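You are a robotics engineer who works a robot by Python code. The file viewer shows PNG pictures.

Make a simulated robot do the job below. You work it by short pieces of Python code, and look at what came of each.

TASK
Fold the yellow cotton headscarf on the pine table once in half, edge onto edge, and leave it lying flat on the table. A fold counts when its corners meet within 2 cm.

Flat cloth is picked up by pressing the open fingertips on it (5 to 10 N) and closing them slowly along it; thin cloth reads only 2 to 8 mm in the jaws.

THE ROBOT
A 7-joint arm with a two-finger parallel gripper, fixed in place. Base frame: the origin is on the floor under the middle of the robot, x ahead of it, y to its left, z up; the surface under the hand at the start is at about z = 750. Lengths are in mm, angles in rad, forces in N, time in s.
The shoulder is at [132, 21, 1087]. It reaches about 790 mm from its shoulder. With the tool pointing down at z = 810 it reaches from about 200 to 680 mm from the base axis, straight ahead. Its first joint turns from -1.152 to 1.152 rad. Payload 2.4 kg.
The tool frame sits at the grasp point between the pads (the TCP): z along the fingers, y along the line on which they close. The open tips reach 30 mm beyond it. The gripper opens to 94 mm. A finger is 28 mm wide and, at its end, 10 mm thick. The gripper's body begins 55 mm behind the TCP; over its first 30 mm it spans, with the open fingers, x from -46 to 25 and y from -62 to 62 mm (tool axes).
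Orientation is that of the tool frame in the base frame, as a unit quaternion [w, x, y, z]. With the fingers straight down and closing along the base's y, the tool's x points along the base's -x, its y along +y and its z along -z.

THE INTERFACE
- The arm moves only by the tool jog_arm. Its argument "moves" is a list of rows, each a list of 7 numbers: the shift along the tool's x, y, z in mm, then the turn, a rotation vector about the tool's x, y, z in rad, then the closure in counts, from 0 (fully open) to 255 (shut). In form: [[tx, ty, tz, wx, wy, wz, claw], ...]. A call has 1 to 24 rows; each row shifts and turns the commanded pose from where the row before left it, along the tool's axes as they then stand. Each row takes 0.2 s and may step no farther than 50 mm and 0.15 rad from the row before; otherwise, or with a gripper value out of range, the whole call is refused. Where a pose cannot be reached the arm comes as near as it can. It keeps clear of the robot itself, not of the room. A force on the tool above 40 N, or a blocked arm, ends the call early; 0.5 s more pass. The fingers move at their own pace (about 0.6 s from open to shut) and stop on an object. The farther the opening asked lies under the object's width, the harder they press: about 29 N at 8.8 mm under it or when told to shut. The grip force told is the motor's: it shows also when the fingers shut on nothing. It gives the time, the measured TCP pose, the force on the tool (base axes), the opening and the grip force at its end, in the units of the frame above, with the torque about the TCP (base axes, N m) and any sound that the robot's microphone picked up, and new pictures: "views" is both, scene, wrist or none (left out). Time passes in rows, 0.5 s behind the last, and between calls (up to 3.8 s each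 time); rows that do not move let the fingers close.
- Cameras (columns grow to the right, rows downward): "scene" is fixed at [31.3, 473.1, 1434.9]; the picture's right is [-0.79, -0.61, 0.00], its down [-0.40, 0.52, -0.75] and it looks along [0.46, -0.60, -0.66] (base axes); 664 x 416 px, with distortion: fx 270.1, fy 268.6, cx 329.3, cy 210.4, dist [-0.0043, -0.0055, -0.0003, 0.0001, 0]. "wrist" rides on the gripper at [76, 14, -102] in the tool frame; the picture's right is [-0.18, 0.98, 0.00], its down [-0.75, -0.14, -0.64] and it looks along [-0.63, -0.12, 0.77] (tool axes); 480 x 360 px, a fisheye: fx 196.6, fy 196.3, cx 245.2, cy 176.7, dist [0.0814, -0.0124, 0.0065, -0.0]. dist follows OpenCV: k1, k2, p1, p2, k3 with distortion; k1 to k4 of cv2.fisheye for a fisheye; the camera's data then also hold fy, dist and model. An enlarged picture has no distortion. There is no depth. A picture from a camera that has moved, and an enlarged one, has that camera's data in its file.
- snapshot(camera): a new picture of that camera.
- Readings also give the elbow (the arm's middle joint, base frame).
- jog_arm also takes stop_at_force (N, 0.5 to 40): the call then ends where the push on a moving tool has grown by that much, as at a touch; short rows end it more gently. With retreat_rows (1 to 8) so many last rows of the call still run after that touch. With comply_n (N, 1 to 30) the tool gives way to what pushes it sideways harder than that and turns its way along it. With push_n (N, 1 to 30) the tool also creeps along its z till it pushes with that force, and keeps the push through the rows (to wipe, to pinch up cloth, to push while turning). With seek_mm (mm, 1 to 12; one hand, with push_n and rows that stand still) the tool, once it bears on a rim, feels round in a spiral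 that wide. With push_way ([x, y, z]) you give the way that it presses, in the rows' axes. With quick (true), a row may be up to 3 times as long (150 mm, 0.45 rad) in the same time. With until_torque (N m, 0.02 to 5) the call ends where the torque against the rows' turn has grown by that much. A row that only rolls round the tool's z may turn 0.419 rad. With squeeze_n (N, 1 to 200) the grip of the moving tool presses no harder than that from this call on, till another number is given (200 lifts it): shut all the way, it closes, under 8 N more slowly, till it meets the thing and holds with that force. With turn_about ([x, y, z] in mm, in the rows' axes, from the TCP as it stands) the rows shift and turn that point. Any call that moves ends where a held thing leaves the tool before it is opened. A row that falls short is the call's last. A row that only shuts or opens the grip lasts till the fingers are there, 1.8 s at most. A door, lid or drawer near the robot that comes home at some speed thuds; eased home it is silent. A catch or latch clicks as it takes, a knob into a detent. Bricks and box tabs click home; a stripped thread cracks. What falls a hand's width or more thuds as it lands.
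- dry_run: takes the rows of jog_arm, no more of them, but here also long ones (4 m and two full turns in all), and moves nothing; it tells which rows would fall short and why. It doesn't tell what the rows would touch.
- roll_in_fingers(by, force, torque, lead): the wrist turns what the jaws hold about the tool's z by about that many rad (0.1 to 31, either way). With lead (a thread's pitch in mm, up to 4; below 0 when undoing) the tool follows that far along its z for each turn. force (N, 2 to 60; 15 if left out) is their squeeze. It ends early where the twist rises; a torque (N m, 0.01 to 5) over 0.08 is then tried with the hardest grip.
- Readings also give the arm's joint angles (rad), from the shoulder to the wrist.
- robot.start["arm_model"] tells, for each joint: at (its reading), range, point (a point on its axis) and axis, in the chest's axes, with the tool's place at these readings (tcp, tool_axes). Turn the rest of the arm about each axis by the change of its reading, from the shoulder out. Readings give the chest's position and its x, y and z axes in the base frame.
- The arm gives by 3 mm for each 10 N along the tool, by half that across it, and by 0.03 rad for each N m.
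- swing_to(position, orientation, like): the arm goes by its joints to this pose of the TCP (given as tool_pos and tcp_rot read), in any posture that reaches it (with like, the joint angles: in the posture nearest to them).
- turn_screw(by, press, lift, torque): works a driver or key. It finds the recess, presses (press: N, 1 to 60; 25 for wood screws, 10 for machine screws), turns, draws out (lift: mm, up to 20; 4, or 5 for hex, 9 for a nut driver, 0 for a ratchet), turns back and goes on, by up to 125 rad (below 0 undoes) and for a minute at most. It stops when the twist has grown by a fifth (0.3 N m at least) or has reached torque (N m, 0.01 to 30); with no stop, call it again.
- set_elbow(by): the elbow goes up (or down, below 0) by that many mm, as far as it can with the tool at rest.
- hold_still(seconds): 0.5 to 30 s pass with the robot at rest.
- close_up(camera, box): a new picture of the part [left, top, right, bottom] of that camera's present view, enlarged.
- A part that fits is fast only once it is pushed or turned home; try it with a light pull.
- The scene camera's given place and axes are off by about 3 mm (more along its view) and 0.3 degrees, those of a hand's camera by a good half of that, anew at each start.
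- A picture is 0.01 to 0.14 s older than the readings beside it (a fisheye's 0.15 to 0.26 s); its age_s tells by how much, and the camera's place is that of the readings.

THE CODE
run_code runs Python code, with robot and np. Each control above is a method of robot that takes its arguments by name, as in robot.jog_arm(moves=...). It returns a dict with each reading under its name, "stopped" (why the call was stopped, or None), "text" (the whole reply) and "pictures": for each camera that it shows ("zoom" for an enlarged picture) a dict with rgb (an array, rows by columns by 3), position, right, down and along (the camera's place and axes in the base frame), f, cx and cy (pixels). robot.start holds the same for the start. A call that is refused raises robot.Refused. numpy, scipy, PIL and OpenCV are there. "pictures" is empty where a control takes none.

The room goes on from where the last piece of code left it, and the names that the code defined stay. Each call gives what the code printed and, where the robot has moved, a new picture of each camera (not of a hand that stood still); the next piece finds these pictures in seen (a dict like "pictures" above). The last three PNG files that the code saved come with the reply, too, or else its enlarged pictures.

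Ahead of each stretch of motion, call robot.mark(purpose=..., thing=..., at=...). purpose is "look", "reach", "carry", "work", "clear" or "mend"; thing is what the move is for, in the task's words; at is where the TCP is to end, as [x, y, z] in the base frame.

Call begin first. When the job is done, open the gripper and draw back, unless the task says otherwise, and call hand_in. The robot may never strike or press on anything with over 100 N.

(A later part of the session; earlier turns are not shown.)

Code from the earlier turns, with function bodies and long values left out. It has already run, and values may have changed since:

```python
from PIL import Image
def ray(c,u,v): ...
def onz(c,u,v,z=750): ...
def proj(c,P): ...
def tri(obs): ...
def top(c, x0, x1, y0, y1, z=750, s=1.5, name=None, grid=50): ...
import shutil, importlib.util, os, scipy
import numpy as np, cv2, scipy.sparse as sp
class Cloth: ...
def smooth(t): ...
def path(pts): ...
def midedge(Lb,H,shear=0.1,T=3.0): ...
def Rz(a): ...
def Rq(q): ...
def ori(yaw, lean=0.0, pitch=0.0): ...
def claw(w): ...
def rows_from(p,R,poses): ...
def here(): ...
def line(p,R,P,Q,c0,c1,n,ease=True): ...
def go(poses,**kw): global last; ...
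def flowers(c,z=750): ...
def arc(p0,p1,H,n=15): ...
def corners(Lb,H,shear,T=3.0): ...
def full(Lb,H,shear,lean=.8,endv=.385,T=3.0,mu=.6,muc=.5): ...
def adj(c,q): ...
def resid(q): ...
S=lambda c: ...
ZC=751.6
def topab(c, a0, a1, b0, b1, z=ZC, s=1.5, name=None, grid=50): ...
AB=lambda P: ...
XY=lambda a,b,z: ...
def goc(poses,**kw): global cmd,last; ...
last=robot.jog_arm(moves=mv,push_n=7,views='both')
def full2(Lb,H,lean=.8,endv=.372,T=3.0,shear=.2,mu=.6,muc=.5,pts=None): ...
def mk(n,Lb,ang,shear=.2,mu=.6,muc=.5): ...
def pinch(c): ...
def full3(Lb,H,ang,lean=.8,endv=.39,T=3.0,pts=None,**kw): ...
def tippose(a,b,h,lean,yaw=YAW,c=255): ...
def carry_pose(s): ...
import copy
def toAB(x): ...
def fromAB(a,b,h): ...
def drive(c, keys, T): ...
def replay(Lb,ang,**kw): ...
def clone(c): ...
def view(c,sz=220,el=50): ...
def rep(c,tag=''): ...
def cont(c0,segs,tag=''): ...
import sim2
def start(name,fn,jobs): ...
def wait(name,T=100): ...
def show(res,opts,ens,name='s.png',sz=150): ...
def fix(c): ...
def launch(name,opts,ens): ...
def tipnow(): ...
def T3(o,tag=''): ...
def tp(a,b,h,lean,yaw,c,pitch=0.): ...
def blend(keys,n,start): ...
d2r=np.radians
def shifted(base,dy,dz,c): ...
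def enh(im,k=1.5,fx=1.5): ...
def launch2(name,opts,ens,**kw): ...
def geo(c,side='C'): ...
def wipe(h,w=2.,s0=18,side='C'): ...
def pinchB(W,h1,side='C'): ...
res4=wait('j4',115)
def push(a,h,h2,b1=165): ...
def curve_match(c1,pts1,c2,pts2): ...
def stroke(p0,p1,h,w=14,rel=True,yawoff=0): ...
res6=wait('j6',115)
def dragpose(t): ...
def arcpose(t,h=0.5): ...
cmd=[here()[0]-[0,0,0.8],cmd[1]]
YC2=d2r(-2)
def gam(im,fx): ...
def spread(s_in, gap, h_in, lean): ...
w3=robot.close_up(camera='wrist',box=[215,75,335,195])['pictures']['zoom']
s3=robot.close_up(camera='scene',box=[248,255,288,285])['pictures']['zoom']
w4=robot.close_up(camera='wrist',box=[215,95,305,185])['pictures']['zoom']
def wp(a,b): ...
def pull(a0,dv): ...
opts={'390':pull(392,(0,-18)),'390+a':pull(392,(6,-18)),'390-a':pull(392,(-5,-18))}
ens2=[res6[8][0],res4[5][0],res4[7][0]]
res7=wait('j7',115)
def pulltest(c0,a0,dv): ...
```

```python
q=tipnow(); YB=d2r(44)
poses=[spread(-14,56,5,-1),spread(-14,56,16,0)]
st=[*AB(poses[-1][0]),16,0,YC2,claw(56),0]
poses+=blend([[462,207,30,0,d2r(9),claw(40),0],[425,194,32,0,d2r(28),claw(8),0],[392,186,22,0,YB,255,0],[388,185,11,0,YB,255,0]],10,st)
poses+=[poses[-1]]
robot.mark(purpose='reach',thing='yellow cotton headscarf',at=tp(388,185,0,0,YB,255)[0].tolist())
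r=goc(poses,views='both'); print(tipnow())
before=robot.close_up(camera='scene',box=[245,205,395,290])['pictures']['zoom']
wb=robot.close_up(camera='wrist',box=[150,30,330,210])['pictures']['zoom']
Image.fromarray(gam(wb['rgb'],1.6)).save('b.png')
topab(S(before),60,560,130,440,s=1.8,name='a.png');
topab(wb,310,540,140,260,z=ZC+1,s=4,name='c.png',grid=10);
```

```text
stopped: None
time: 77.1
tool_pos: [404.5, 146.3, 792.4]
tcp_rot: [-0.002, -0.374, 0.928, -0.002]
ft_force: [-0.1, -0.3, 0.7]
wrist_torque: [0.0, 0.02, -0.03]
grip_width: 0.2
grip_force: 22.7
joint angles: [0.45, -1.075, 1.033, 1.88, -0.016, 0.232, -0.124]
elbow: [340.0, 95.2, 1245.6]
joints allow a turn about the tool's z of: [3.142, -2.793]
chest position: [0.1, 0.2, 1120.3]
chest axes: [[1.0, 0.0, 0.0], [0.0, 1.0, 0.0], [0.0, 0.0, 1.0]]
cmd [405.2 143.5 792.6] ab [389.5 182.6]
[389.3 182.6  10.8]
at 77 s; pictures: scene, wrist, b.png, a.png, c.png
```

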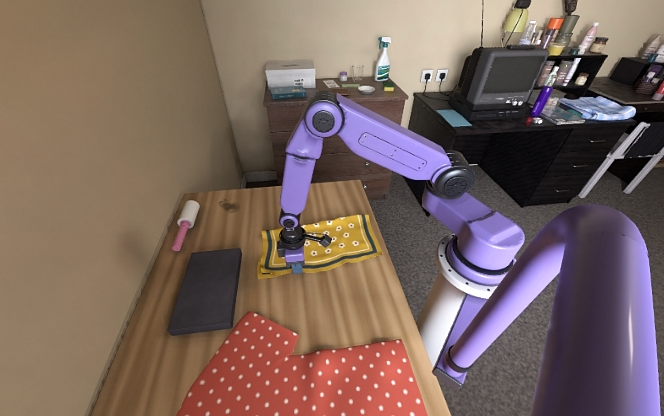

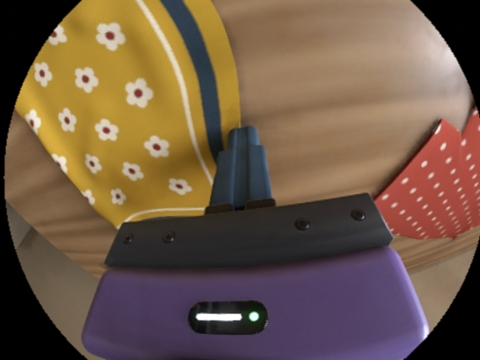

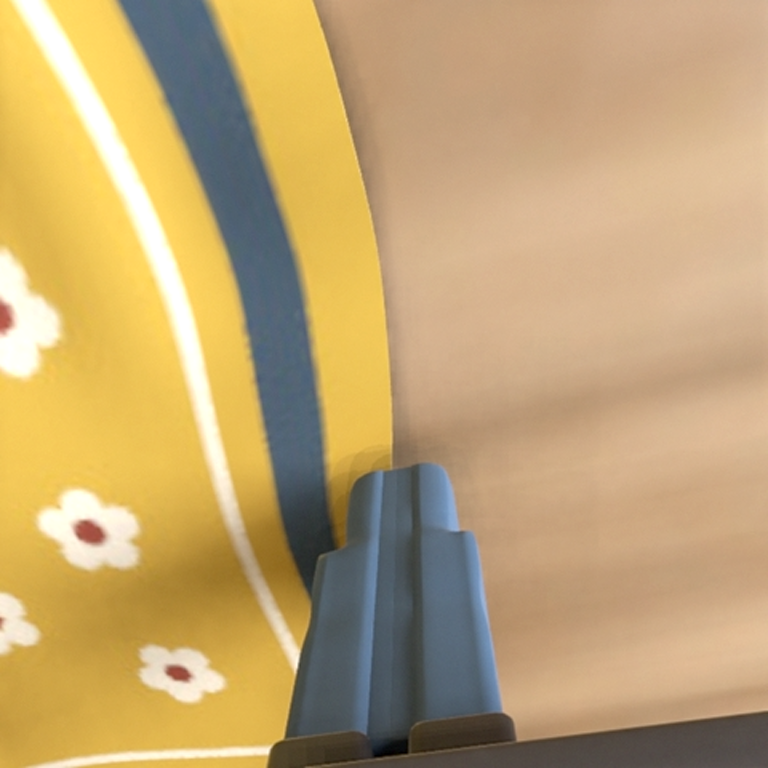

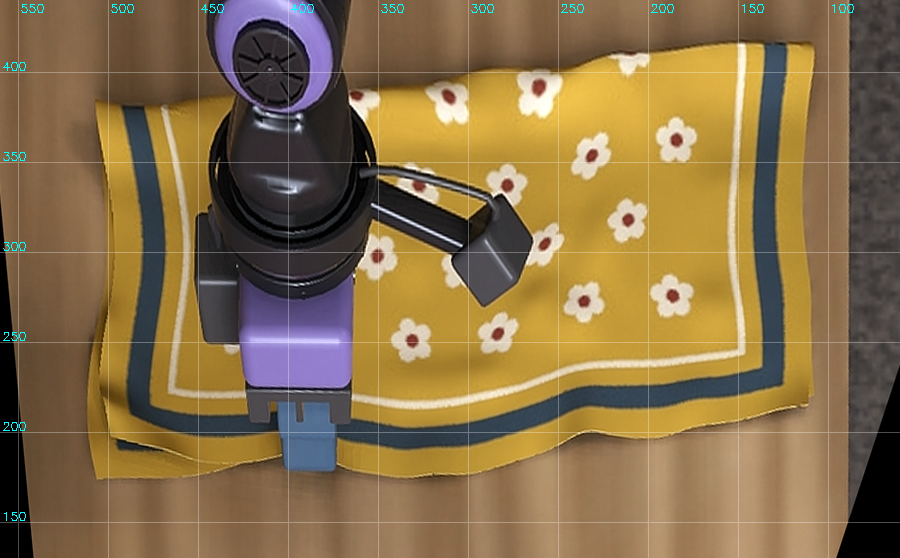

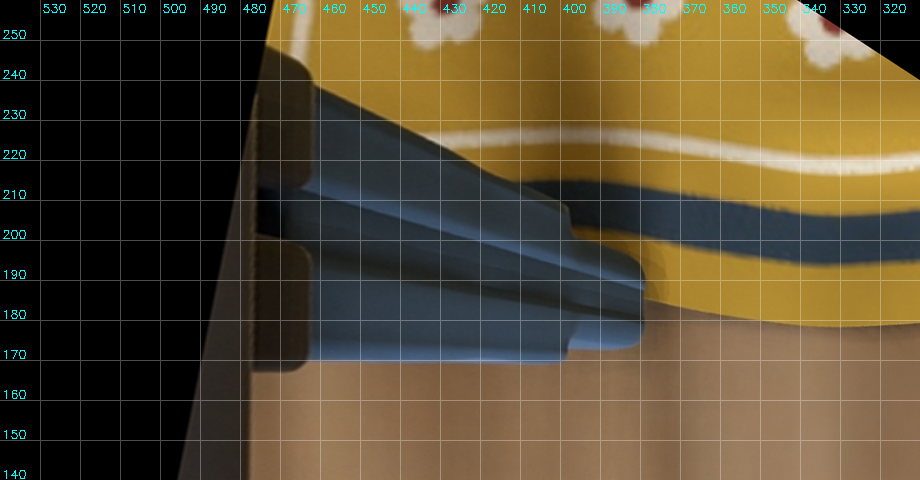

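```python
robot.mark(purpose='work',thing='yellow cotton headscarf',at=tp(387,172,0,0,YB,255)[0].tolist())
r=goc([tp(386.5,187,6,0,YB,255),tp(386,187.5,2,0,YB,255),tp(386,187.5,0.3,0,YB,255)]); print(tipnow())
r=goc([tp(386+.08*d,187.5-d,0.3,0,YB,255) for d in (0,0,2,6,10,13,15)],push_n=4,views='both'); print(tipnow())
after=robot.close_up(camera='scene',box=[245,205,395,290])['pictures']['zoom']
Image.fromarray(np.vstack([topab(S(before),60,560,130,430,s=1.8),topab(S(after),60,560,130,430,s=1.8)])).save('a.png')
s3=robot.close_up(camera='scene',box=[248,255,288,285])['pictures']['zoom']
Image.fromarray(gam(s3['rgb'],1.3)).save('b.png')
```

```text
stopped: None
time: 78.0
tool_pos: [405.2, 143.5, 782.7]
tcp_rot: [-0.002, -0.374, 0.928, -0.002]
ft_force: [0.8, 0.2, -0.5]
wrist_torque: [0.01, -0.01, 0.0]
grip_width: 0.2
grip_force: 22.4
joint angles: [0.452, -1.066, 1.066, 1.864, -0.017, 0.215, -0.134]
elbow: [340.3, 97.1, 1234.2]
joints allow a turn about the tool's z of: [3.316, -2.793]
chest position: [0.1, 0.2, 1120.3]
chest axes: [[1.0, 0.0, 0.0], [0.0, 1.0, 0.0], [0.0, 0.0, 1.0]]
cmd [405.5 140.4 781.9] ab [388. 185.]
[387.8 185.1   1.1]
stopped: None
time: 79.7
tool_pos: [396.7, 154.8, 781.3]
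tcp_rot: [-0.001, -0.374, 0.928, -0.003]
ft_force: [1.1, -1.7, 6.1]
wrist_torque: [-0.08, -0.09, -0.04]
grip_width: 0.2
grip_force: 22.3
joint angles: [0.429, -1.086, 1.065, 1.878, -0.031, 0.201, -0.08]
elbow: [333.1, 105.3, 1236.9]
joints allow a turn about the tool's z of: [3.142, -2.793]
chest position: [0.1, 0.1, 1120.3]
chest axes: [[1.0, 0.0, 0.0], [0.0, 1.0, 0.0], [0.0, 0.0, 1.0]]
cmd [395.8 151.8 781.9] ab [390. 171.]
[389.8 171.2  -0.3]
at 80 s; pictures: scene, wrist, a.png, b.png
```

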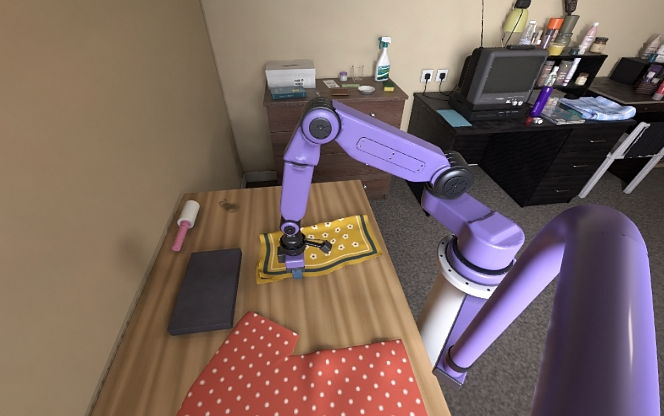

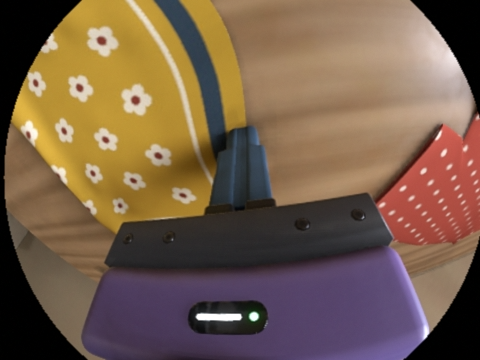

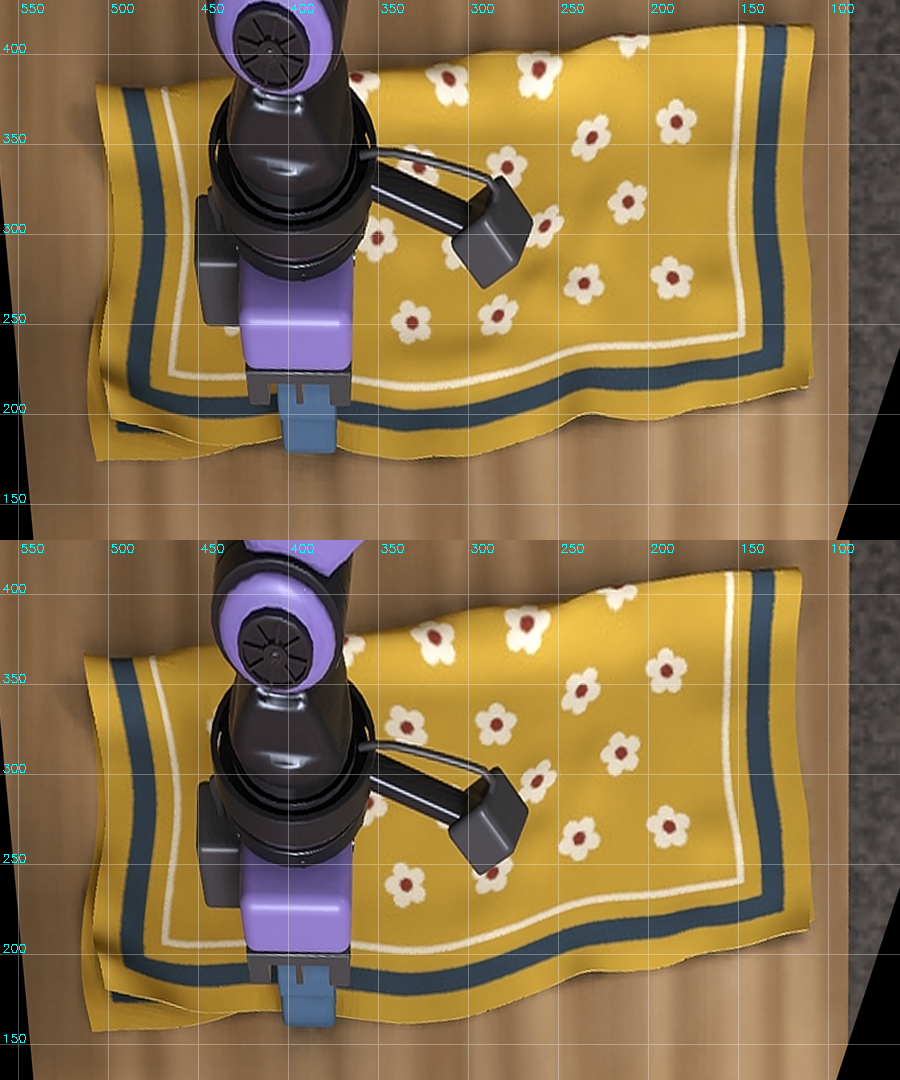

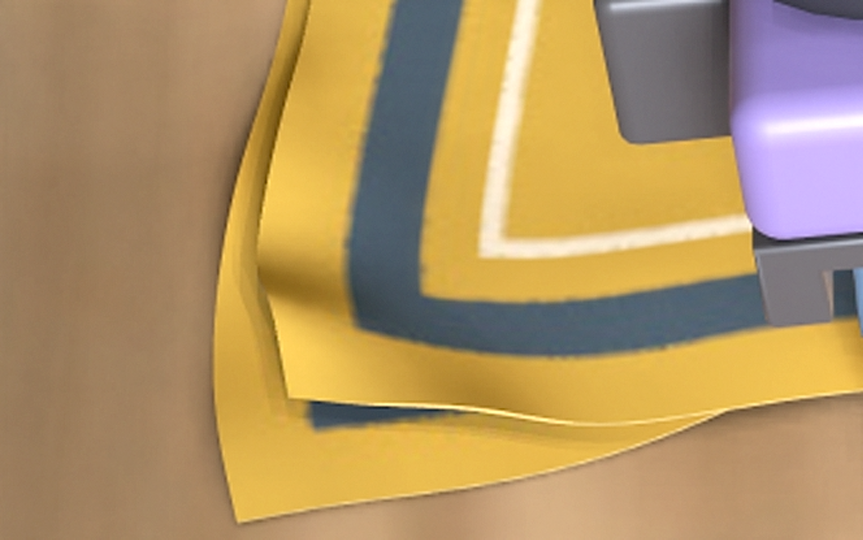

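```python
robot.mark(purpose='mend',thing='yellow cotton headscarf',at=tp(354,150,0,0,YB,255)[0].tolist())
before=after
q=tipnow(); cmd=[cmd[0]+[0,0,-1.8],cmd[1]]
r=goc([tp(387,172.5,5,0,YB,255),tp(380,170.5,11,0,YB,255),tp(364,165.5,12,0,YB,255),tp(354,163.5,7,0,YB,255),tp(352,163,2.5,0,YB,255),tp(352,163,0.8,0,YB,255)]); print(tipnow())
r=goc([tp(352+.08*d,163-d,0.8,0,YB,255) for d in (0,0,2,5,8,10)],push_n=3,views='both'); print(tipnow())
after=robot.close_up(camera='scene',box=[245,205,395,290])['pictures']['zoom']
Image.fromarray(np.vstack([topab(S(before),60,560,120,430,s=1.8),topab(S(after),60,560,120,430,s=1.8)])).save('a.png')
s3=robot.close_up(camera='scene',box=[248,260,288,290])['pictures']['zoom']
Image.fromarray(gam(s3['rgb'],1.3)).save('b.png')
```

```text
stopped: None
time: 81.3
tool_pos: [363.2, 135.3, 783.8]
tcp_rot: [-0.002, -0.374, 0.928, -0.002]
ft_force: [0.1, 0.7, 0.3]
wrist_torque: [0.04, 0.03, -0.01]
grip_width: 0.2
grip_force: 22.8
joint angles: [0.464, -1.143, 1.035, 2.019, -0.038, 0.093, -0.049]
elbow: [325.7, 104.7, 1245.5]
joints allow a turn about the tool's z of: [5.934, -5.585]
chest position: [0.1, 0.2, 1120.3]
chest axes: [[1.0, 0.0, 0.0], [0.0, 1.0, 0.0], [0.0, 0.0, 1.0]]
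cmd [364.2 133.6 782.4] ab [352.5 161.1]
[352.3 161.2   2.2]
stopped: None
time: 83.0
tool_pos: [357.5, 142.9, 781.4]
tcp_rot: [-0.002, -0.374, 0.928, -0.002]
ft_force: [0.2, -0.2, 2.9]
wrist_torque: [-0.04, -0.06, -0.02]
grip_width: 0.2
grip_force: 22.5
joint angles: [0.45, -1.157, 1.038, 2.023, -0.049, 0.084, -0.01]
elbow: [321.6, 113.8, 1241.8]
joints allow a turn about the tool's z of: [5.934, -5.76]
chest position: [0.1, 0.2, 1120.3]
chest axes: [[1.0, 0.0, 0.0], [0.0, 1.0, 0.0], [0.0, 0.0, 1.0]]
cmd [357.7 141.3 782.4] ab [353.8 151.7]
[353.7 151.8  -0.2]
at 83 s; pictures: scene, wrist, a.png, b.png
```

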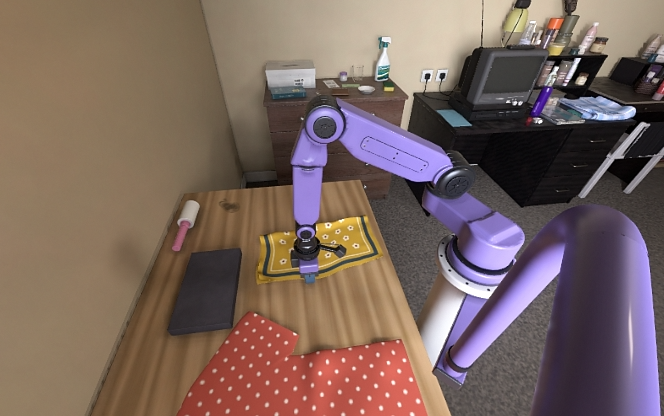

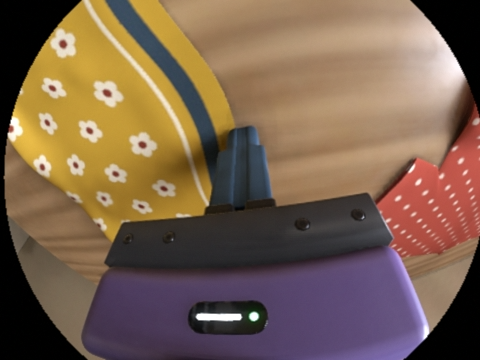

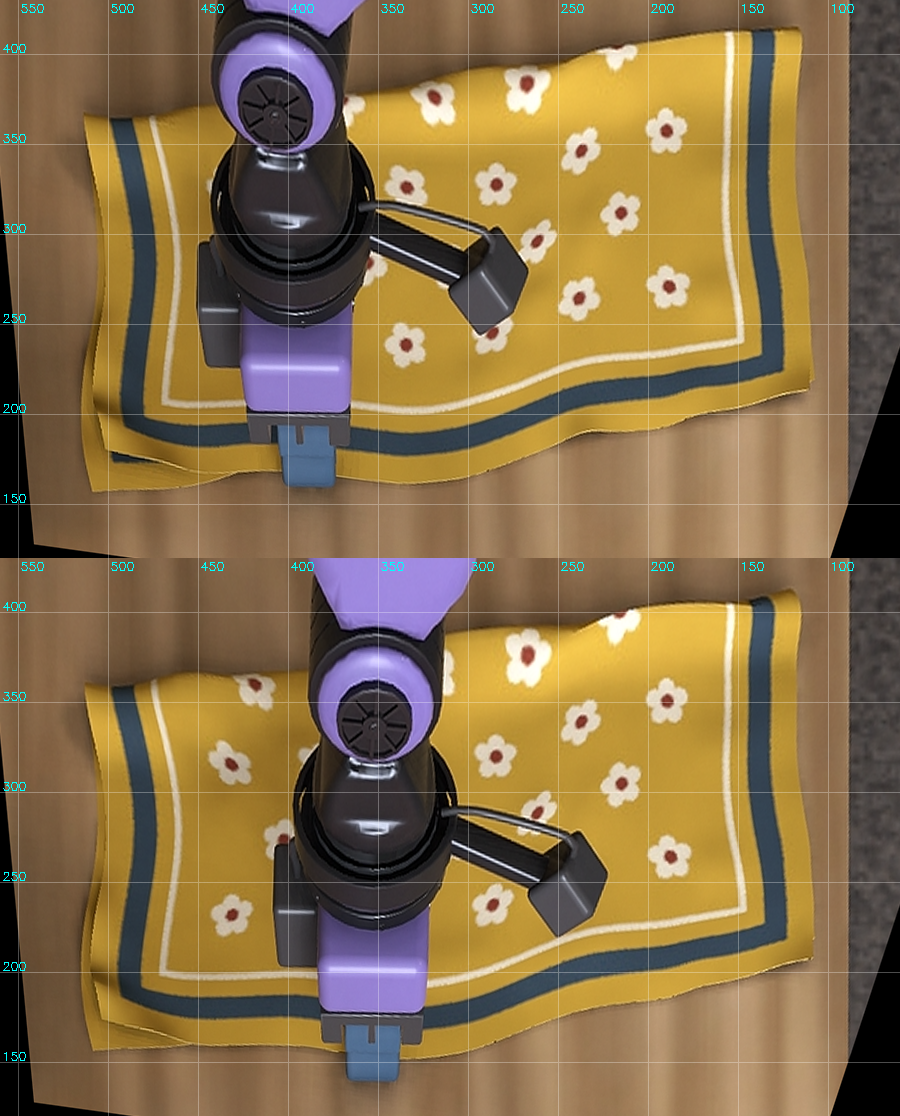

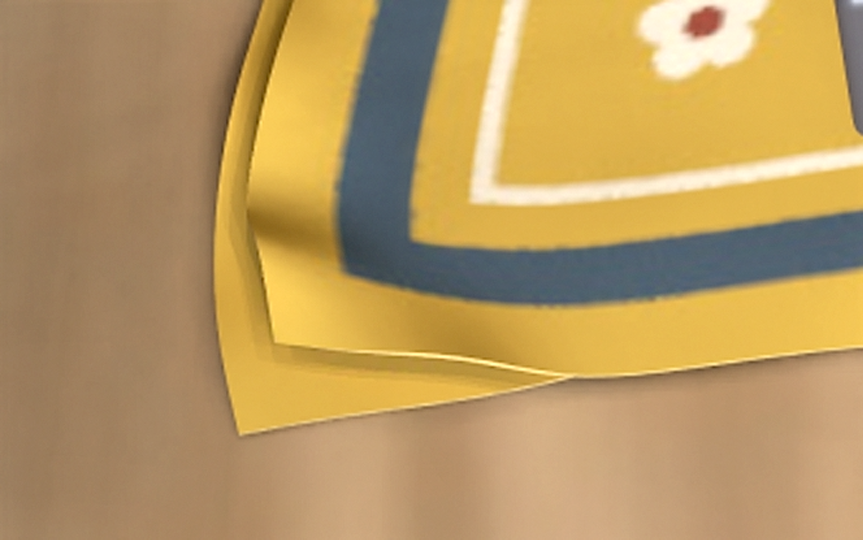

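```python
s4=robot.close_up(camera='scene',box=[364,242,392,263])['pictures']['zoom']
Image.fromarray(gam(s4['rgb'],1.3)).save('a.png')
for h in (2,5): print('C',h,AB(onz(S(s3),274/1.3,343/1.3,z=ZC+h)))
print('B',AB(onz(S(s3),240/1.3,435/1.3,z=ZC)))
```

```text
C 2 [503.2 172.1]
C 5 [502.6 169.9]
B [508.2 156.1]
at 83 s; pictures: a.png
```

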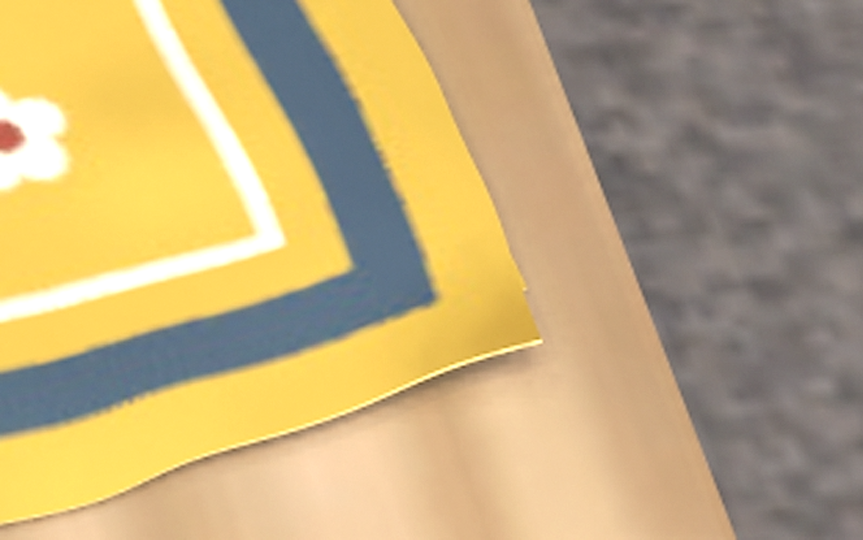

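```python
for h in (2,5): print('D',h,AB(onz(S(s4),542/1.3,341/1.3,z=ZC+h)))
print('A',AB(onz(S(s4),527/1.3,290/1.3,z=ZC)))
```

```text
D 2 [108.9 206. ]
D 5 [110.  203.7]
A [107.5 218.4]
at 83 s; pictures: none, as the robot has not moved
```

```python
robot.mark(purpose='work',thing='yellow cotton headscarf',at=tp(348,150,0,0,YB,255)[0].tolist())
r=goc([tp(352.8-5.5*t,153-1.5*t,0.8,0,YB+d2r(3)*t,255) for t in (.25,.6,.85,1)],push_n=3,views='both'); print(tipnow())
s3=robot.close_up(camera='scene',box=[248,260,288,290])['pictures']['zoom']
s4=robot.close_up(camera='scene',box=[364,242,392,263])['pictures']['zoom']
Image.fromarray(gam(s3['rgb'],1.3)).save('b.png'); Image.fromarray(gam(s4['rgb'],1.3)).save('a.png')
```

```text
stopped: None
time: 84.4
tool_pos: [352.5, 141.0, 780.5]
tcp_rot: [0.001, -0.397, 0.918, 0.0]
ft_force: [-0.2, 1.2, 3.7]
wrist_torque: [0.02, -0.03, 0.0]
grip_width: 0.2
grip_force: 22.7
joint angles: [0.45, -1.157, 1.033, 2.051, -0.003, 0.054, -0.103]
elbow: [321.0, 111.7, 1244.2]
joints allow a turn about the tool's z of: [5.934, -5.585]
chest position: [0.1, 0.2, 1120.3]
chest axes: [[1.0, 0.0, 0.0], [0.0, 1.0, 0.0], [0.0, 0.0, 1.0]]
cmd [352.7 138.5 782.4] ab [349.  149.6]
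[349.  149.6  -1.1]
at 84 s; pictures: scene, wrist, b.png, a.png
```

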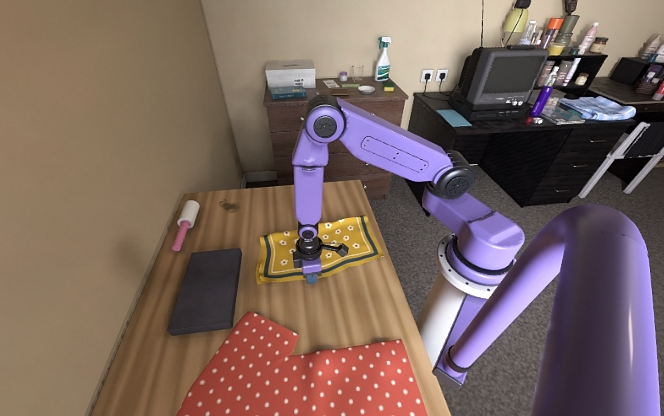

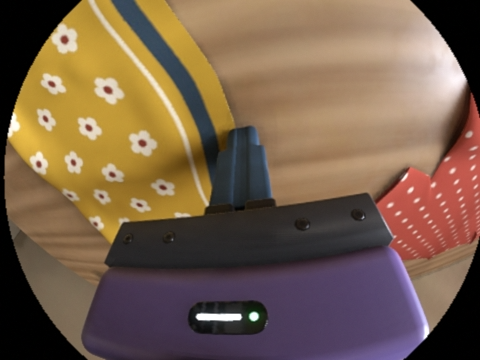

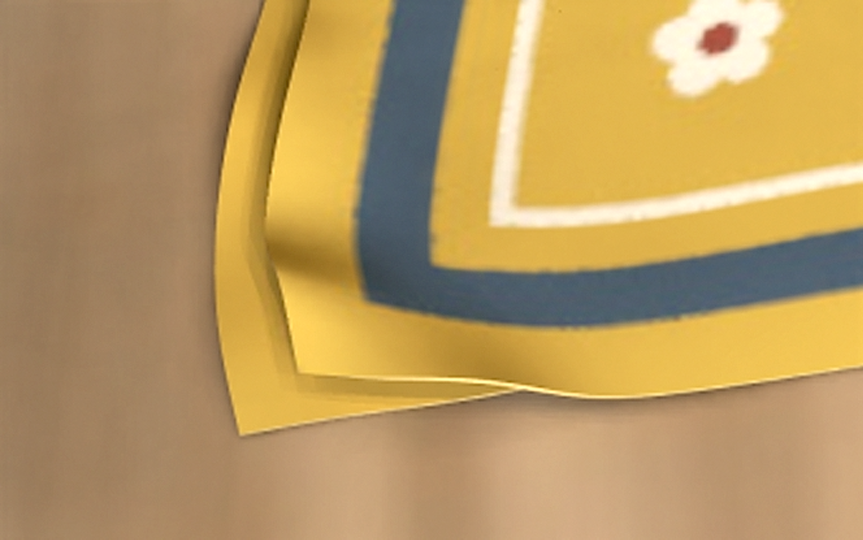

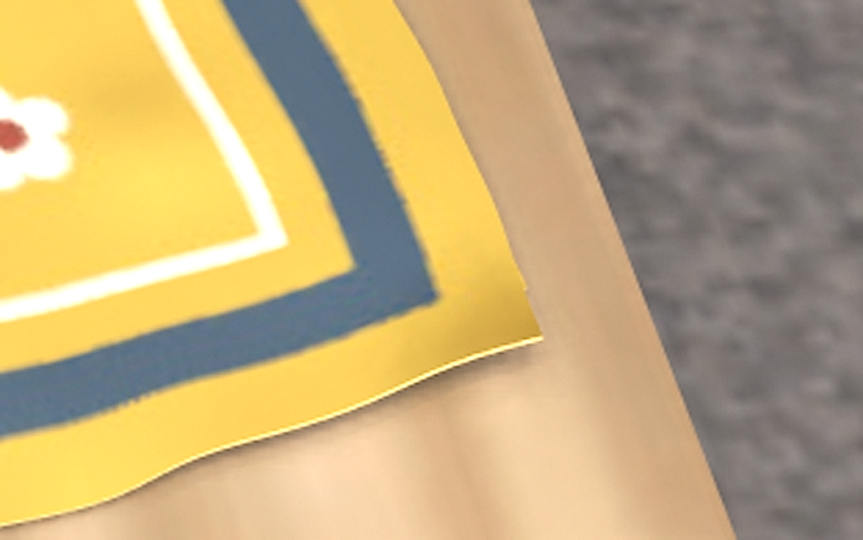

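```python
for h in (2,5): print('C',h,AB(onz(S(s3),298/1.3,373/1.3,z=ZC+h)))
print('B',AB(onz(S(s3),240/1.3,435/1.3,z=ZC)))
wc0=last['pictures']['wrist']; p0_,R0_=here()
def wcam(P,Q):
    c=dict(wc0); M=Q@R0_.T; c['position']=P+M@(wc0['position']-p0_)
    for a in ('right','down','along'): c[a]=M@np.array(wc0[a])
    return c
pts_=[XY(108,212,ZC),XY(505,160,ZC),XY(115,405,ZC),XY(512,355,ZC)]
for a,b,h,yw in [(300,110,170,-20),(300,110,170,0),(280,120,170,-10),(300,120,190,-30),(330,100,190,-20),(260,130,150,0),(280,140,170,-25)]:
    P,Q,_=tp(a,b,h,0,d2r(yw),0); print((a,b,h,yw),P,proj(wcam(P,Q),pts_).round().tolist(),proj(S(robot.start['pictures']['scene']),[P,P+[0,0,200]]).round().tolist())
```

```text
C 2 [498.9 165.6]
C 5 [498.3 163.4]
B [508.2 156.1]
(300, 110, 170, -20) [289.9 134.4 951.6] [[128.0, 124.0], [345.0, 146.0], [140.0, 197.0], [305.0, 212.0]] [[329.0, 244.0], [329.0, 174.0]]
(300, 110, 170, 0) [289.9 134.4 951.6] [[114.0, 83.0], [316.0, 169.0], [101.0, 164.0], [260.0, 221.0]] [[329.0, 244.0], [329.0, 174.0]]
(280, 120, 170, -10) [282.8 113.1 951.6] [[130.0, 103.0], [341.0, 159.0], [128.0, 182.0], [292.0, 218.0]] [[337.0, 240.0], [339.0, 171.0]]
(300, 120, 190, -30) [297.  127.3 971.6] [[143.0, 131.0], [354.0, 121.0], [164.0, 200.0], [325.0, 195.0]] [[329.0, 235.0], [329.0, 163.0]]
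(330, 100, 190, -20) [304.1 162.6 971.6] [[120.0, 121.0], [326.0, 141.0], [133.0, 192.0], [291.0, 207.0]] [[317.0, 242.0], [314.0, 170.0]]
(260, 130, 150, 0) [275.8  91.9 931.6] [[132.0, 87.0], [339.0, 178.0], [113.0, 172.0], [279.0, 229.0]] [[344.0, 241.0], [347.0, 176.0]]
(280, 140, 170, -25) [297.   99.  951.6] [[141.0, 118.0], [366.0, 126.0], [157.0, 196.0], [328.0, 201.0]] [[336.0, 234.0], [337.0, 166.0]]
at 84 s; pictures: none, as the robot has not moved
```

```python
YL=YB+d2r(3); cmd=[cmd[0]+[0,0,-2.5],cmd[1]]
poses=[tp(347.3,151.5,5,0,YL,255),tp(347.3,151.5,16,0,YL,255)]
st=[347.3,151.5,16,0,YL,255,0]
poses+=blend([[340,149,62,0,d2r(32),200,0],[322,142,115,0,d2r(8),60,0],[302,135,160,0,d2r(-15),0,0],[290,130,180,0,d2r(-25),0,0]],13,st)
poses+=[poses[-1]]
robot.mark(purpose='clear',thing='yellow cotton headscarf',at=poses[-1][0].tolist())
r=goc(poses,views='both'); print(tipnow())
s3=robot.close_up(camera='scene',box=[248,260,288,290])['pictures']['zoom']
s4=robot.close_up(camera='scene',box=[364,242,392,263])['pictures']['zoom']
wc=robot.snapshot(camera='wrist')['pictures']['wrist']
uD=proj(wc,XY(112,215,ZC))[0]; uC=proj(wc,XY(500,165,ZC))[0]
wD=robot.close_up(camera='wrist',box=[int(uD[0]-28),int(uD[1]-28),int(uD[0]+28),int(uD[1]+28)])['pictures']['zoom']
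wC=robot.close_up(camera='wrist',box=[int(uC[0]-28),int(uC[1]-28),int(uC[0]+28),int(uC[1]+28)])['pictures']['zoom']
Image.fromarray(np.hstack([gam(wD['rgb'],1.3),gam(wC['rgb'],1.3)])).save('a.png')
Image.fromarray(np.vstack([gam(s3['rgb'],1.3),gam(s4['rgb'],1.3)])).save('b.png')
topab(wc,60,560,120,440,s=1.8,name='c.png');
```

```text
stopped: None
time: 87.8
tool_pos: [296.9, 113.7, 961.5]
tcp_rot: [0.0, 0.219, 0.976, 0.001]
ft_force: [0.1, 0.3, 0.9]
wrist_torque: [-0.05, -0.01, 0.0]
grip_width: 91.8
grip_force: 0.1
joint angles: [0.428, -1.196, 0.279, 2.424, 0.0, 0.436, 1.208]
elbow: [196.1, 17.6, 1393.2]
joints allow a turn about the tool's z of: [1.92, -4.189]
chest position: [0.1, 0.2, 1120.3]
chest axes: [[1.0, 0.0, 0.0], [0.0, 1.0, 0.0], [0.0, 0.0, 1.0]]
cmd [297.  113.1 961.6] ab [290.3 129.5]
[290.4 129.5 179.9]
at 88 s; pictures: scene, wrist, a.png, b.png, c.png
```

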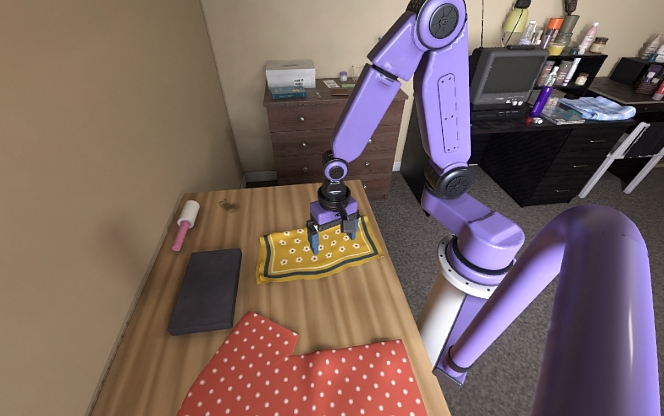

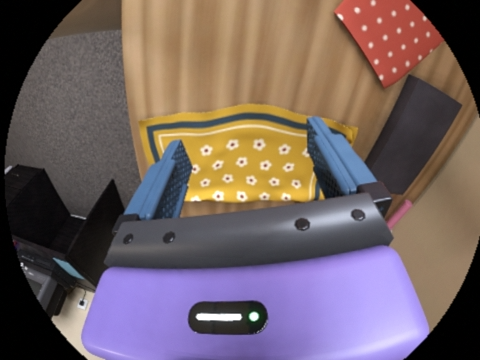

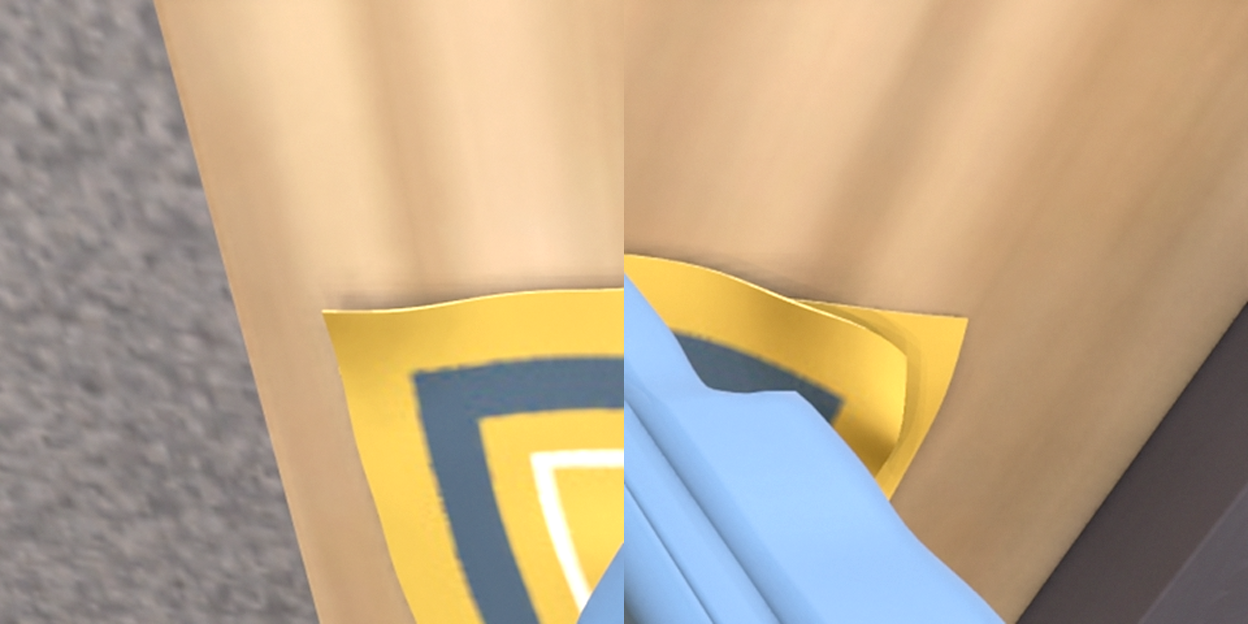

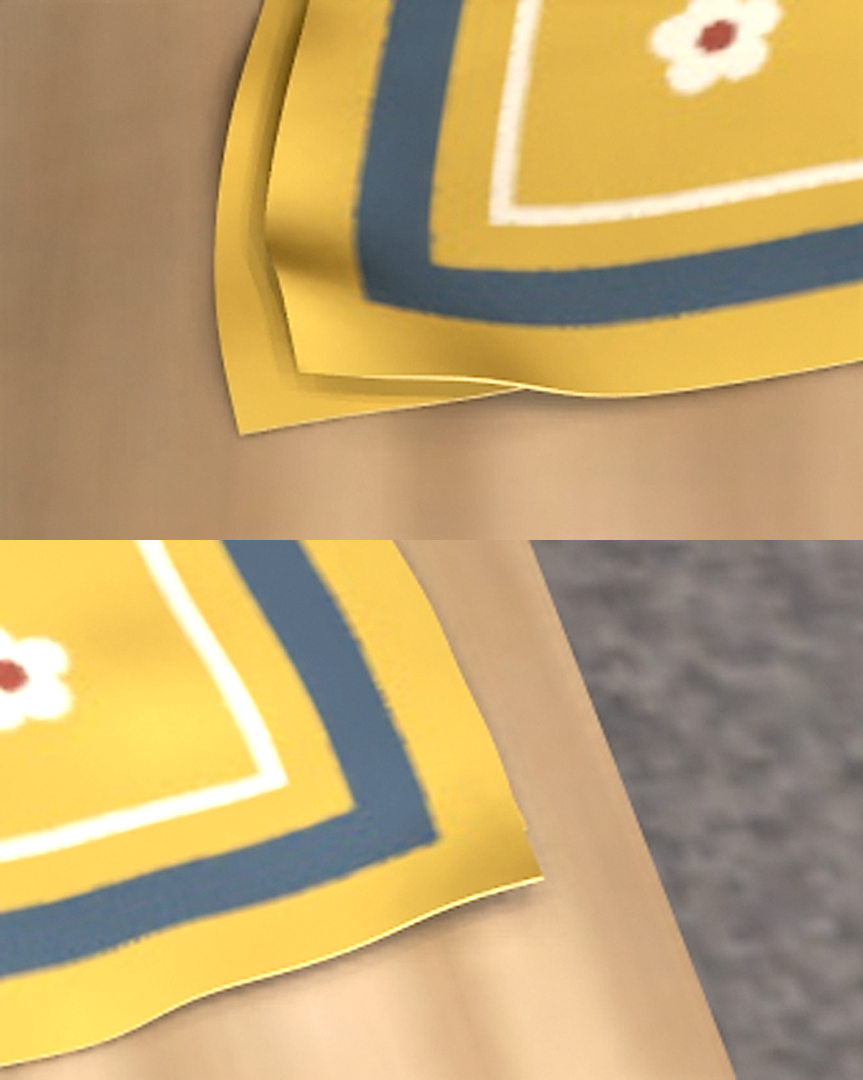

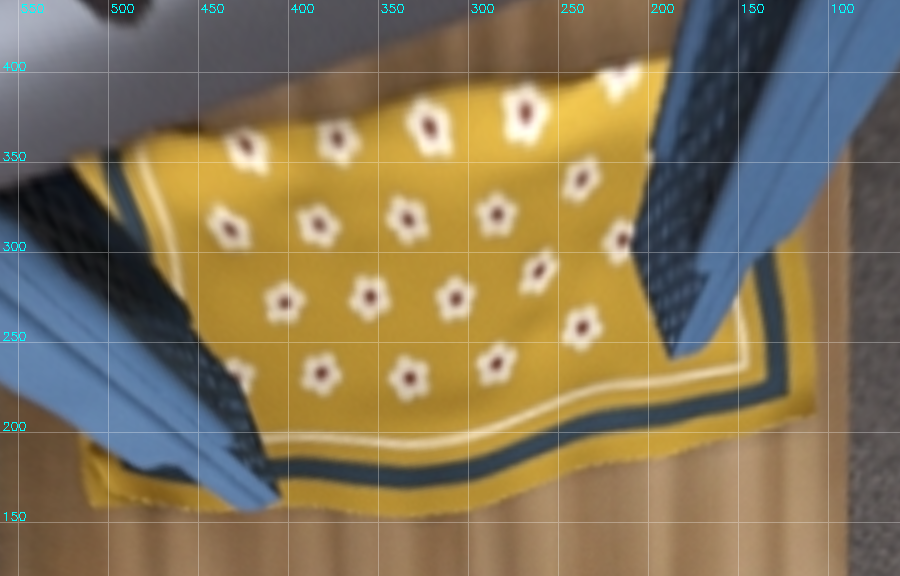

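```python
k=1.3
Cc=T3([(S(s3),298/k,372/k),(wC,(906-624)/k,355/k)],'C')
Bb=T3([(S(s3),240/k,435/k),(wC,(968-624)/k,318/k)],'B')
Dd=T3([(S(s4),543/k,339/k),(wD,322/k,310/k)],'D')
Aa=T3([(S(s4),527/k,289/k),(wD,339/k,371/k)],'A')
print('left gap',np.linalg.norm(Cc-Bb),Cc-Bb,'right gap',np.linalg.norm(Dd-Aa),Dd-Aa)
for h in (2,5,8): print(h,'wrist D',AB(onz(wD,322/k,310/k,z=ZC+h))-AB(onz(wD,339/k,371/k,z=ZC)),'scene D',AB(onz(S(s4),543/k,339/k,z=ZC+h))-AB(onz(S(s4),527/k,289/k,z=ZC)))
a=robot.start['pictures']['scene']['rgb'].astype(int); b=robot.snapshot(camera='scene')['pictures']['scene']['rgb'].astype(int)
Image.fromarray(cv2.resize(np.clip(np.abs(a-b)*3,0,255).astype(np.uint8),None,fx=1.4,fy=1.4)).save('a.png')
zf=robot.close_up(camera='scene',box=[245,205,395,295])['pictures']['zoom']
Image.fromarray(zf['rgb']).save('b.png')
```

```text
C [499.5 166.8] 2.4 [1.2 1.2]
B [508.9 157.3] 0.5 [1.5 1.5]
D [106.2 210.7] -2.9 [0.6 0.6]
A [102.2 228.9] -12.0 [1. 1.]
left gap 13.473738910501563 [  0.  -13.3   1.8] right gap 20.68211612870888 [-10.   15.7   9.1]
2 wrist D [  0.5 -14.4] scene D [  1.1 -12.2]
5 wrist D [  2.1 -15.9] scene D [  2.2 -14.5]
8 wrist D [  3.8 -17.4] scene D [  3.3 -16.8]
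at 88 s; pictures: a.png, b.png
```

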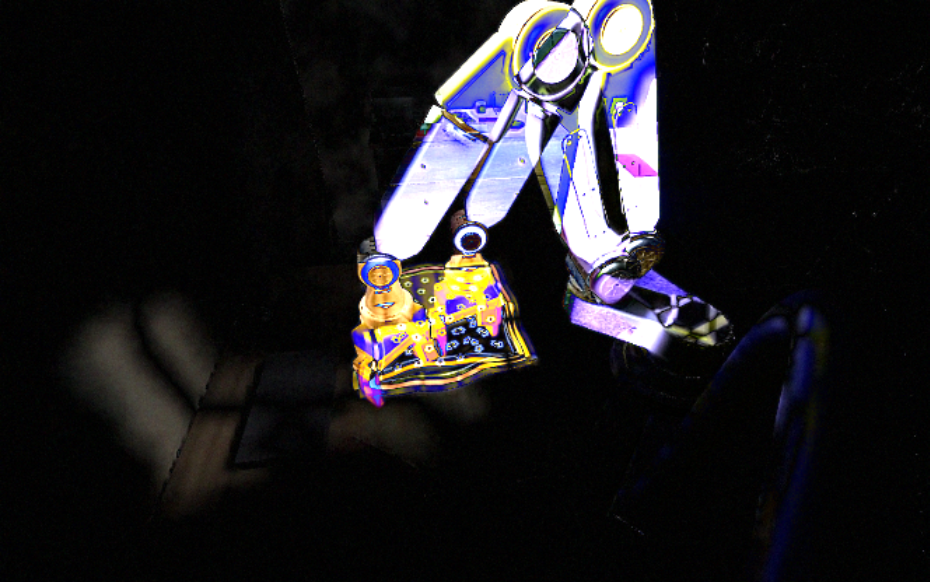

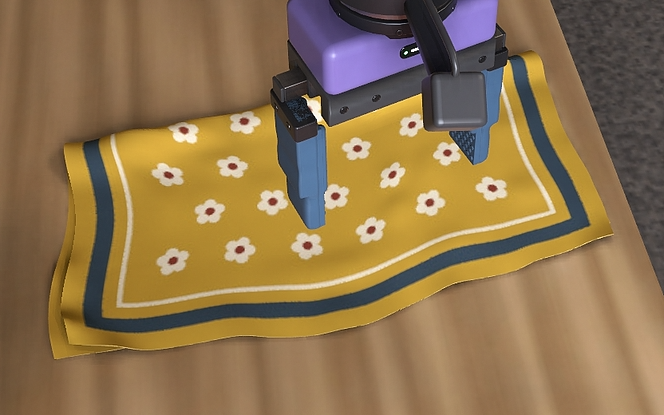

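```python
s5=robot.close_up(camera='scene',box=[368,244,388,262])['pictures']['zoom']
w5=robot.close_up(camera='wrist',box=[int(uD[0]-8),int(uD[1]-14),int(uD[0]+26),int(uD[1]+22)])['pictures']['zoom']
print(s5['f'],w5['f'])
def crop(c,P,half,z):
    u,v=proj(c,P)[0]; u0,v0=int(u-half),int(v-half); im=c['rgb']
    M=np.array([[z,0,-u0*z+(z-1)/2],[0,z,-v0*z+(z-1)/2]],float)
    return cv2.warpAffine(im,M,(2*half*z,2*half*z),flags=cv2.INTER_CUBIC),(u0,v0,z)
i1,o1=crop(S(s5),XY(124,222,ZC),130,3); i2,o2=crop(w5,XY(124,222,ZC),130,3)
print(o1,o2)
Image.fromarray(gam(i1,1)).save('a.png'); Image.fromarray(gam(i2,1)).save('b.png')
for f in ('153_zoom.png','154_zoom.png'):
    if os.path.exists(f): print(f,Image.open(f).info)
```

```text
4064.4 1790.6
(197, 81, 3) (99, 118, 3)
at 88 s; pictures: a.png, b.png
```

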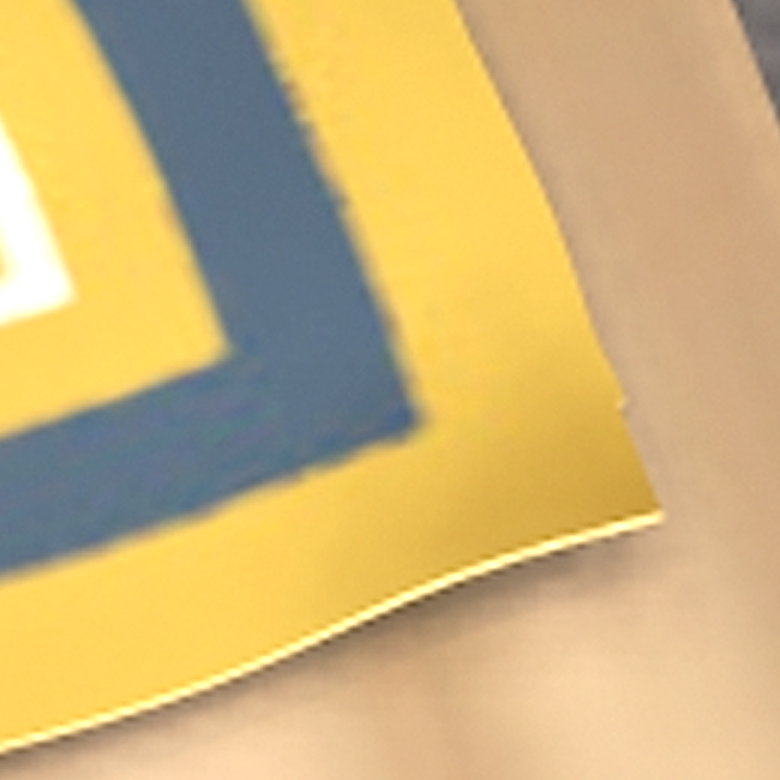

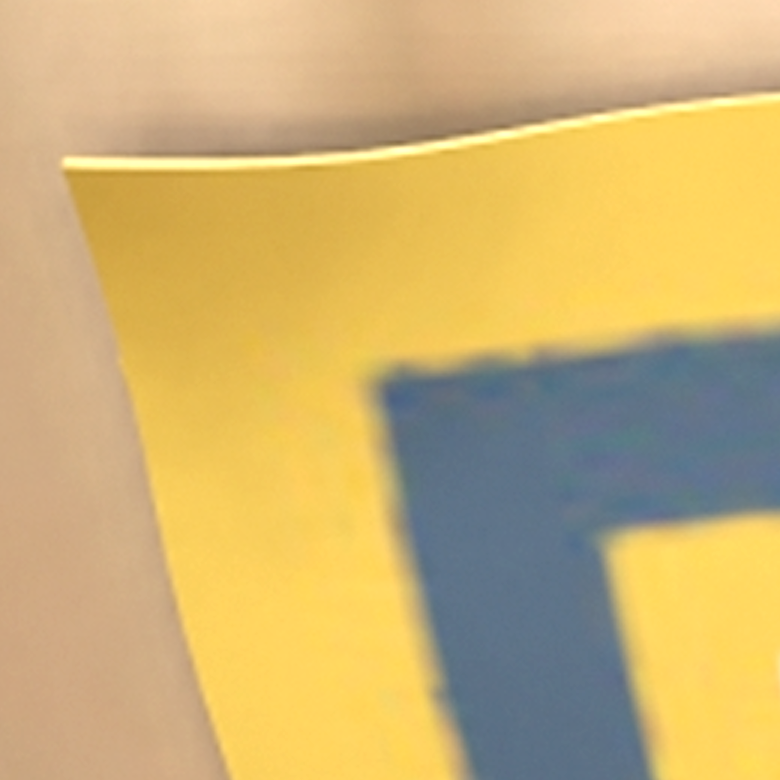

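```python
def un(o,u,v): return (o[0]+(u-(o[2]-1)/2)/o[2], o[1]+(v-(o[2]-1)/2)/o[2])
F={'D':((664,517),(61,160)),'A':((627,406),(118,358)),'blue':((423,427),(370,372)),'bluein':((236,353),(597,533))}
for nm,(p1,p2) in F.items():
    T3([(S(s5),*un(o1,*p1)),(w5,*un(o2,*p2))],nm)
    print('   on planes',AB(onz(S(s5),*un(o1,*p1),z=ZC)),AB(onz(w5,*un(o2,*p2),z=ZC)))
```

```text
D [106.2 210.9] -2.8 [0.6 0.6]
   on planes [107.7 208.1] [107.1 209.9]
A [102.8 227.5] -10.7 [0.9 0.9]
   on planes [107.5 218.4] [107.8 222.4]
blue [119.9 224.3] -6.9 [0.4 0.4]
   on planes [122.6 218.5] [122.9 220.9]
bluein [130.8 235.1] -9.7 [0.3 0.3]
   on planes [134.3 227.1] [134.9 229.8]
at 88 s; pictures: none, as the robot has not moved
```

```python
def backwipe(a0,off,h,d,w,phi):
    def f(c):
        X=sim2.toAB(c.x); m=np.abs(X[:,0]-a0)<20; bf=X[m,1].max()
        kf=lambda t,hh:[a0,bf-off+d*t,hh,0,phi,0,w]
        return [([kf(0,22),kf(0,h)],.4),([kf(0,h),kf(1,h)],.5),([kf(1,h),kf(1,25)],.4),(None,.2)]
    return f
opts={'off20 h4':backwipe(150,20,4,12,30,np.pi/2),'off30 h4':backwipe(150,30,4,12,30,np.pi/2),'off30 h4 d22':backwipe(150,30,4,22,30,np.pi/2),'off20 h6':backwipe(150,20,6,12,30,np.pi/2),'off25 h3 y':backwipe(140,25,3.2,15,2,0)}
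launch2('j8',opts,ens2,muf=1.0); res8=wait('j8',115)
FF=[(0,0),(0,400),(400,0),(400,400)]
if res8:
    for i,nm in enumerate(opts):
        for j in range(3):
            f=res8[i*3+j][0].at(FF)-ens2[j].at(FF); print(nm,'dD',f[0,:2],'dA',f[1,:2],'dC',f[2,:2],'hmax',round(res8[i*3+j][0].x[:,2].max()*1e3))
sF=robot.close_up(camera='scene',box=[345,208,385,245])['pictures']['zoom']
topab(S(zf),60,560,120,440,s=1.8,name='a.png');
```

```text
off20 h4 dD [-0.1 -0.9] dA [0.  0.6] dC [-0.2 -0.4] hmax 17
off20 h4 dD [-0.5  6.2] dA [0. 0.] dC [-0.6  0. ] hmax 16
off20 h4 dD [-0.6  4. ] dA [0. 0.] dC [-0.5  0.8] hmax 17
off30 h4 dD [ 0.  -0.1] dA [0. 0.] dC [ 0.  -0.2] hmax 17
off30 h4 dD [-0.2  0.9] dA [0. 0.] dC [-0.2  0.1] hmax 16
off30 h4 dD [-0.1  0.5] dA [0. 0.] dC [0.1 0.8] hmax 17
off30 h4 d22 dD [-0.4 -1.2] dA [0.  0.7] dC [-0.3 -0.4] hmax 17
off30 h4 d22 dD [-0.4  6.2] dA [0. 0.] dC [-0.6  0. ] hmax 16
off30 h4 d22 dD [-0.6  4.1] dA [0. 0.] dC [-0.2  0.6] hmax 17
off20 h6 dD [-0.4 -0.1] dA [0.1 0.4] dC [-0.2 -0.4] hmax 17
off20 h6 dD [-0.4  5.6] dA [0. 0.] dC [-0.5  0. ] hmax 16
off20 h6 dD [-0.5  3.5] dA [0. 0.] dC [-0.3  0.7] hmax 17
off25 h3 y dD [-0.1  2.6] dA [0.  0.7] dC [-0.4 -0.5] hmax 17
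off25 h3 y dD [-0.5  6.6] dA [0. 0.] dC [-0.6 -0. ] hmax 16
off25 h3 y dD [-0.6  3.9] dA [ 0. -0.] dC [-0.3  0.7] hmax 17
at 88 s; pictures: a.png
```

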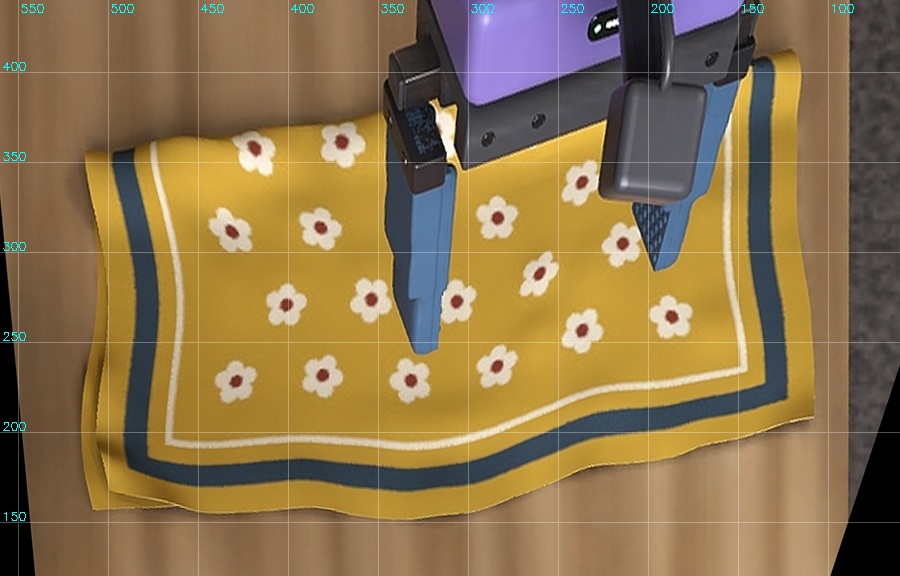

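```python
print(cmd)
z1=robot.close_up(camera='scene',box=[230,200,420,320])
z2=robot.close_up(camera='scene',box=[364,242,392,263])
z3=robot.close_up(camera='scene',box=[248,260,288,290])
```

```text
[array([297. , 113.1, 961.6]), array([[-0.9,  0.4,  0. ],
       [ 0.4,  0.9,  0. ],
       [ 0. ,  0. , -1. ]])]
at 88 s; pictures: 208_zoom.png, 209_zoom.png, 210_zoom.png
```

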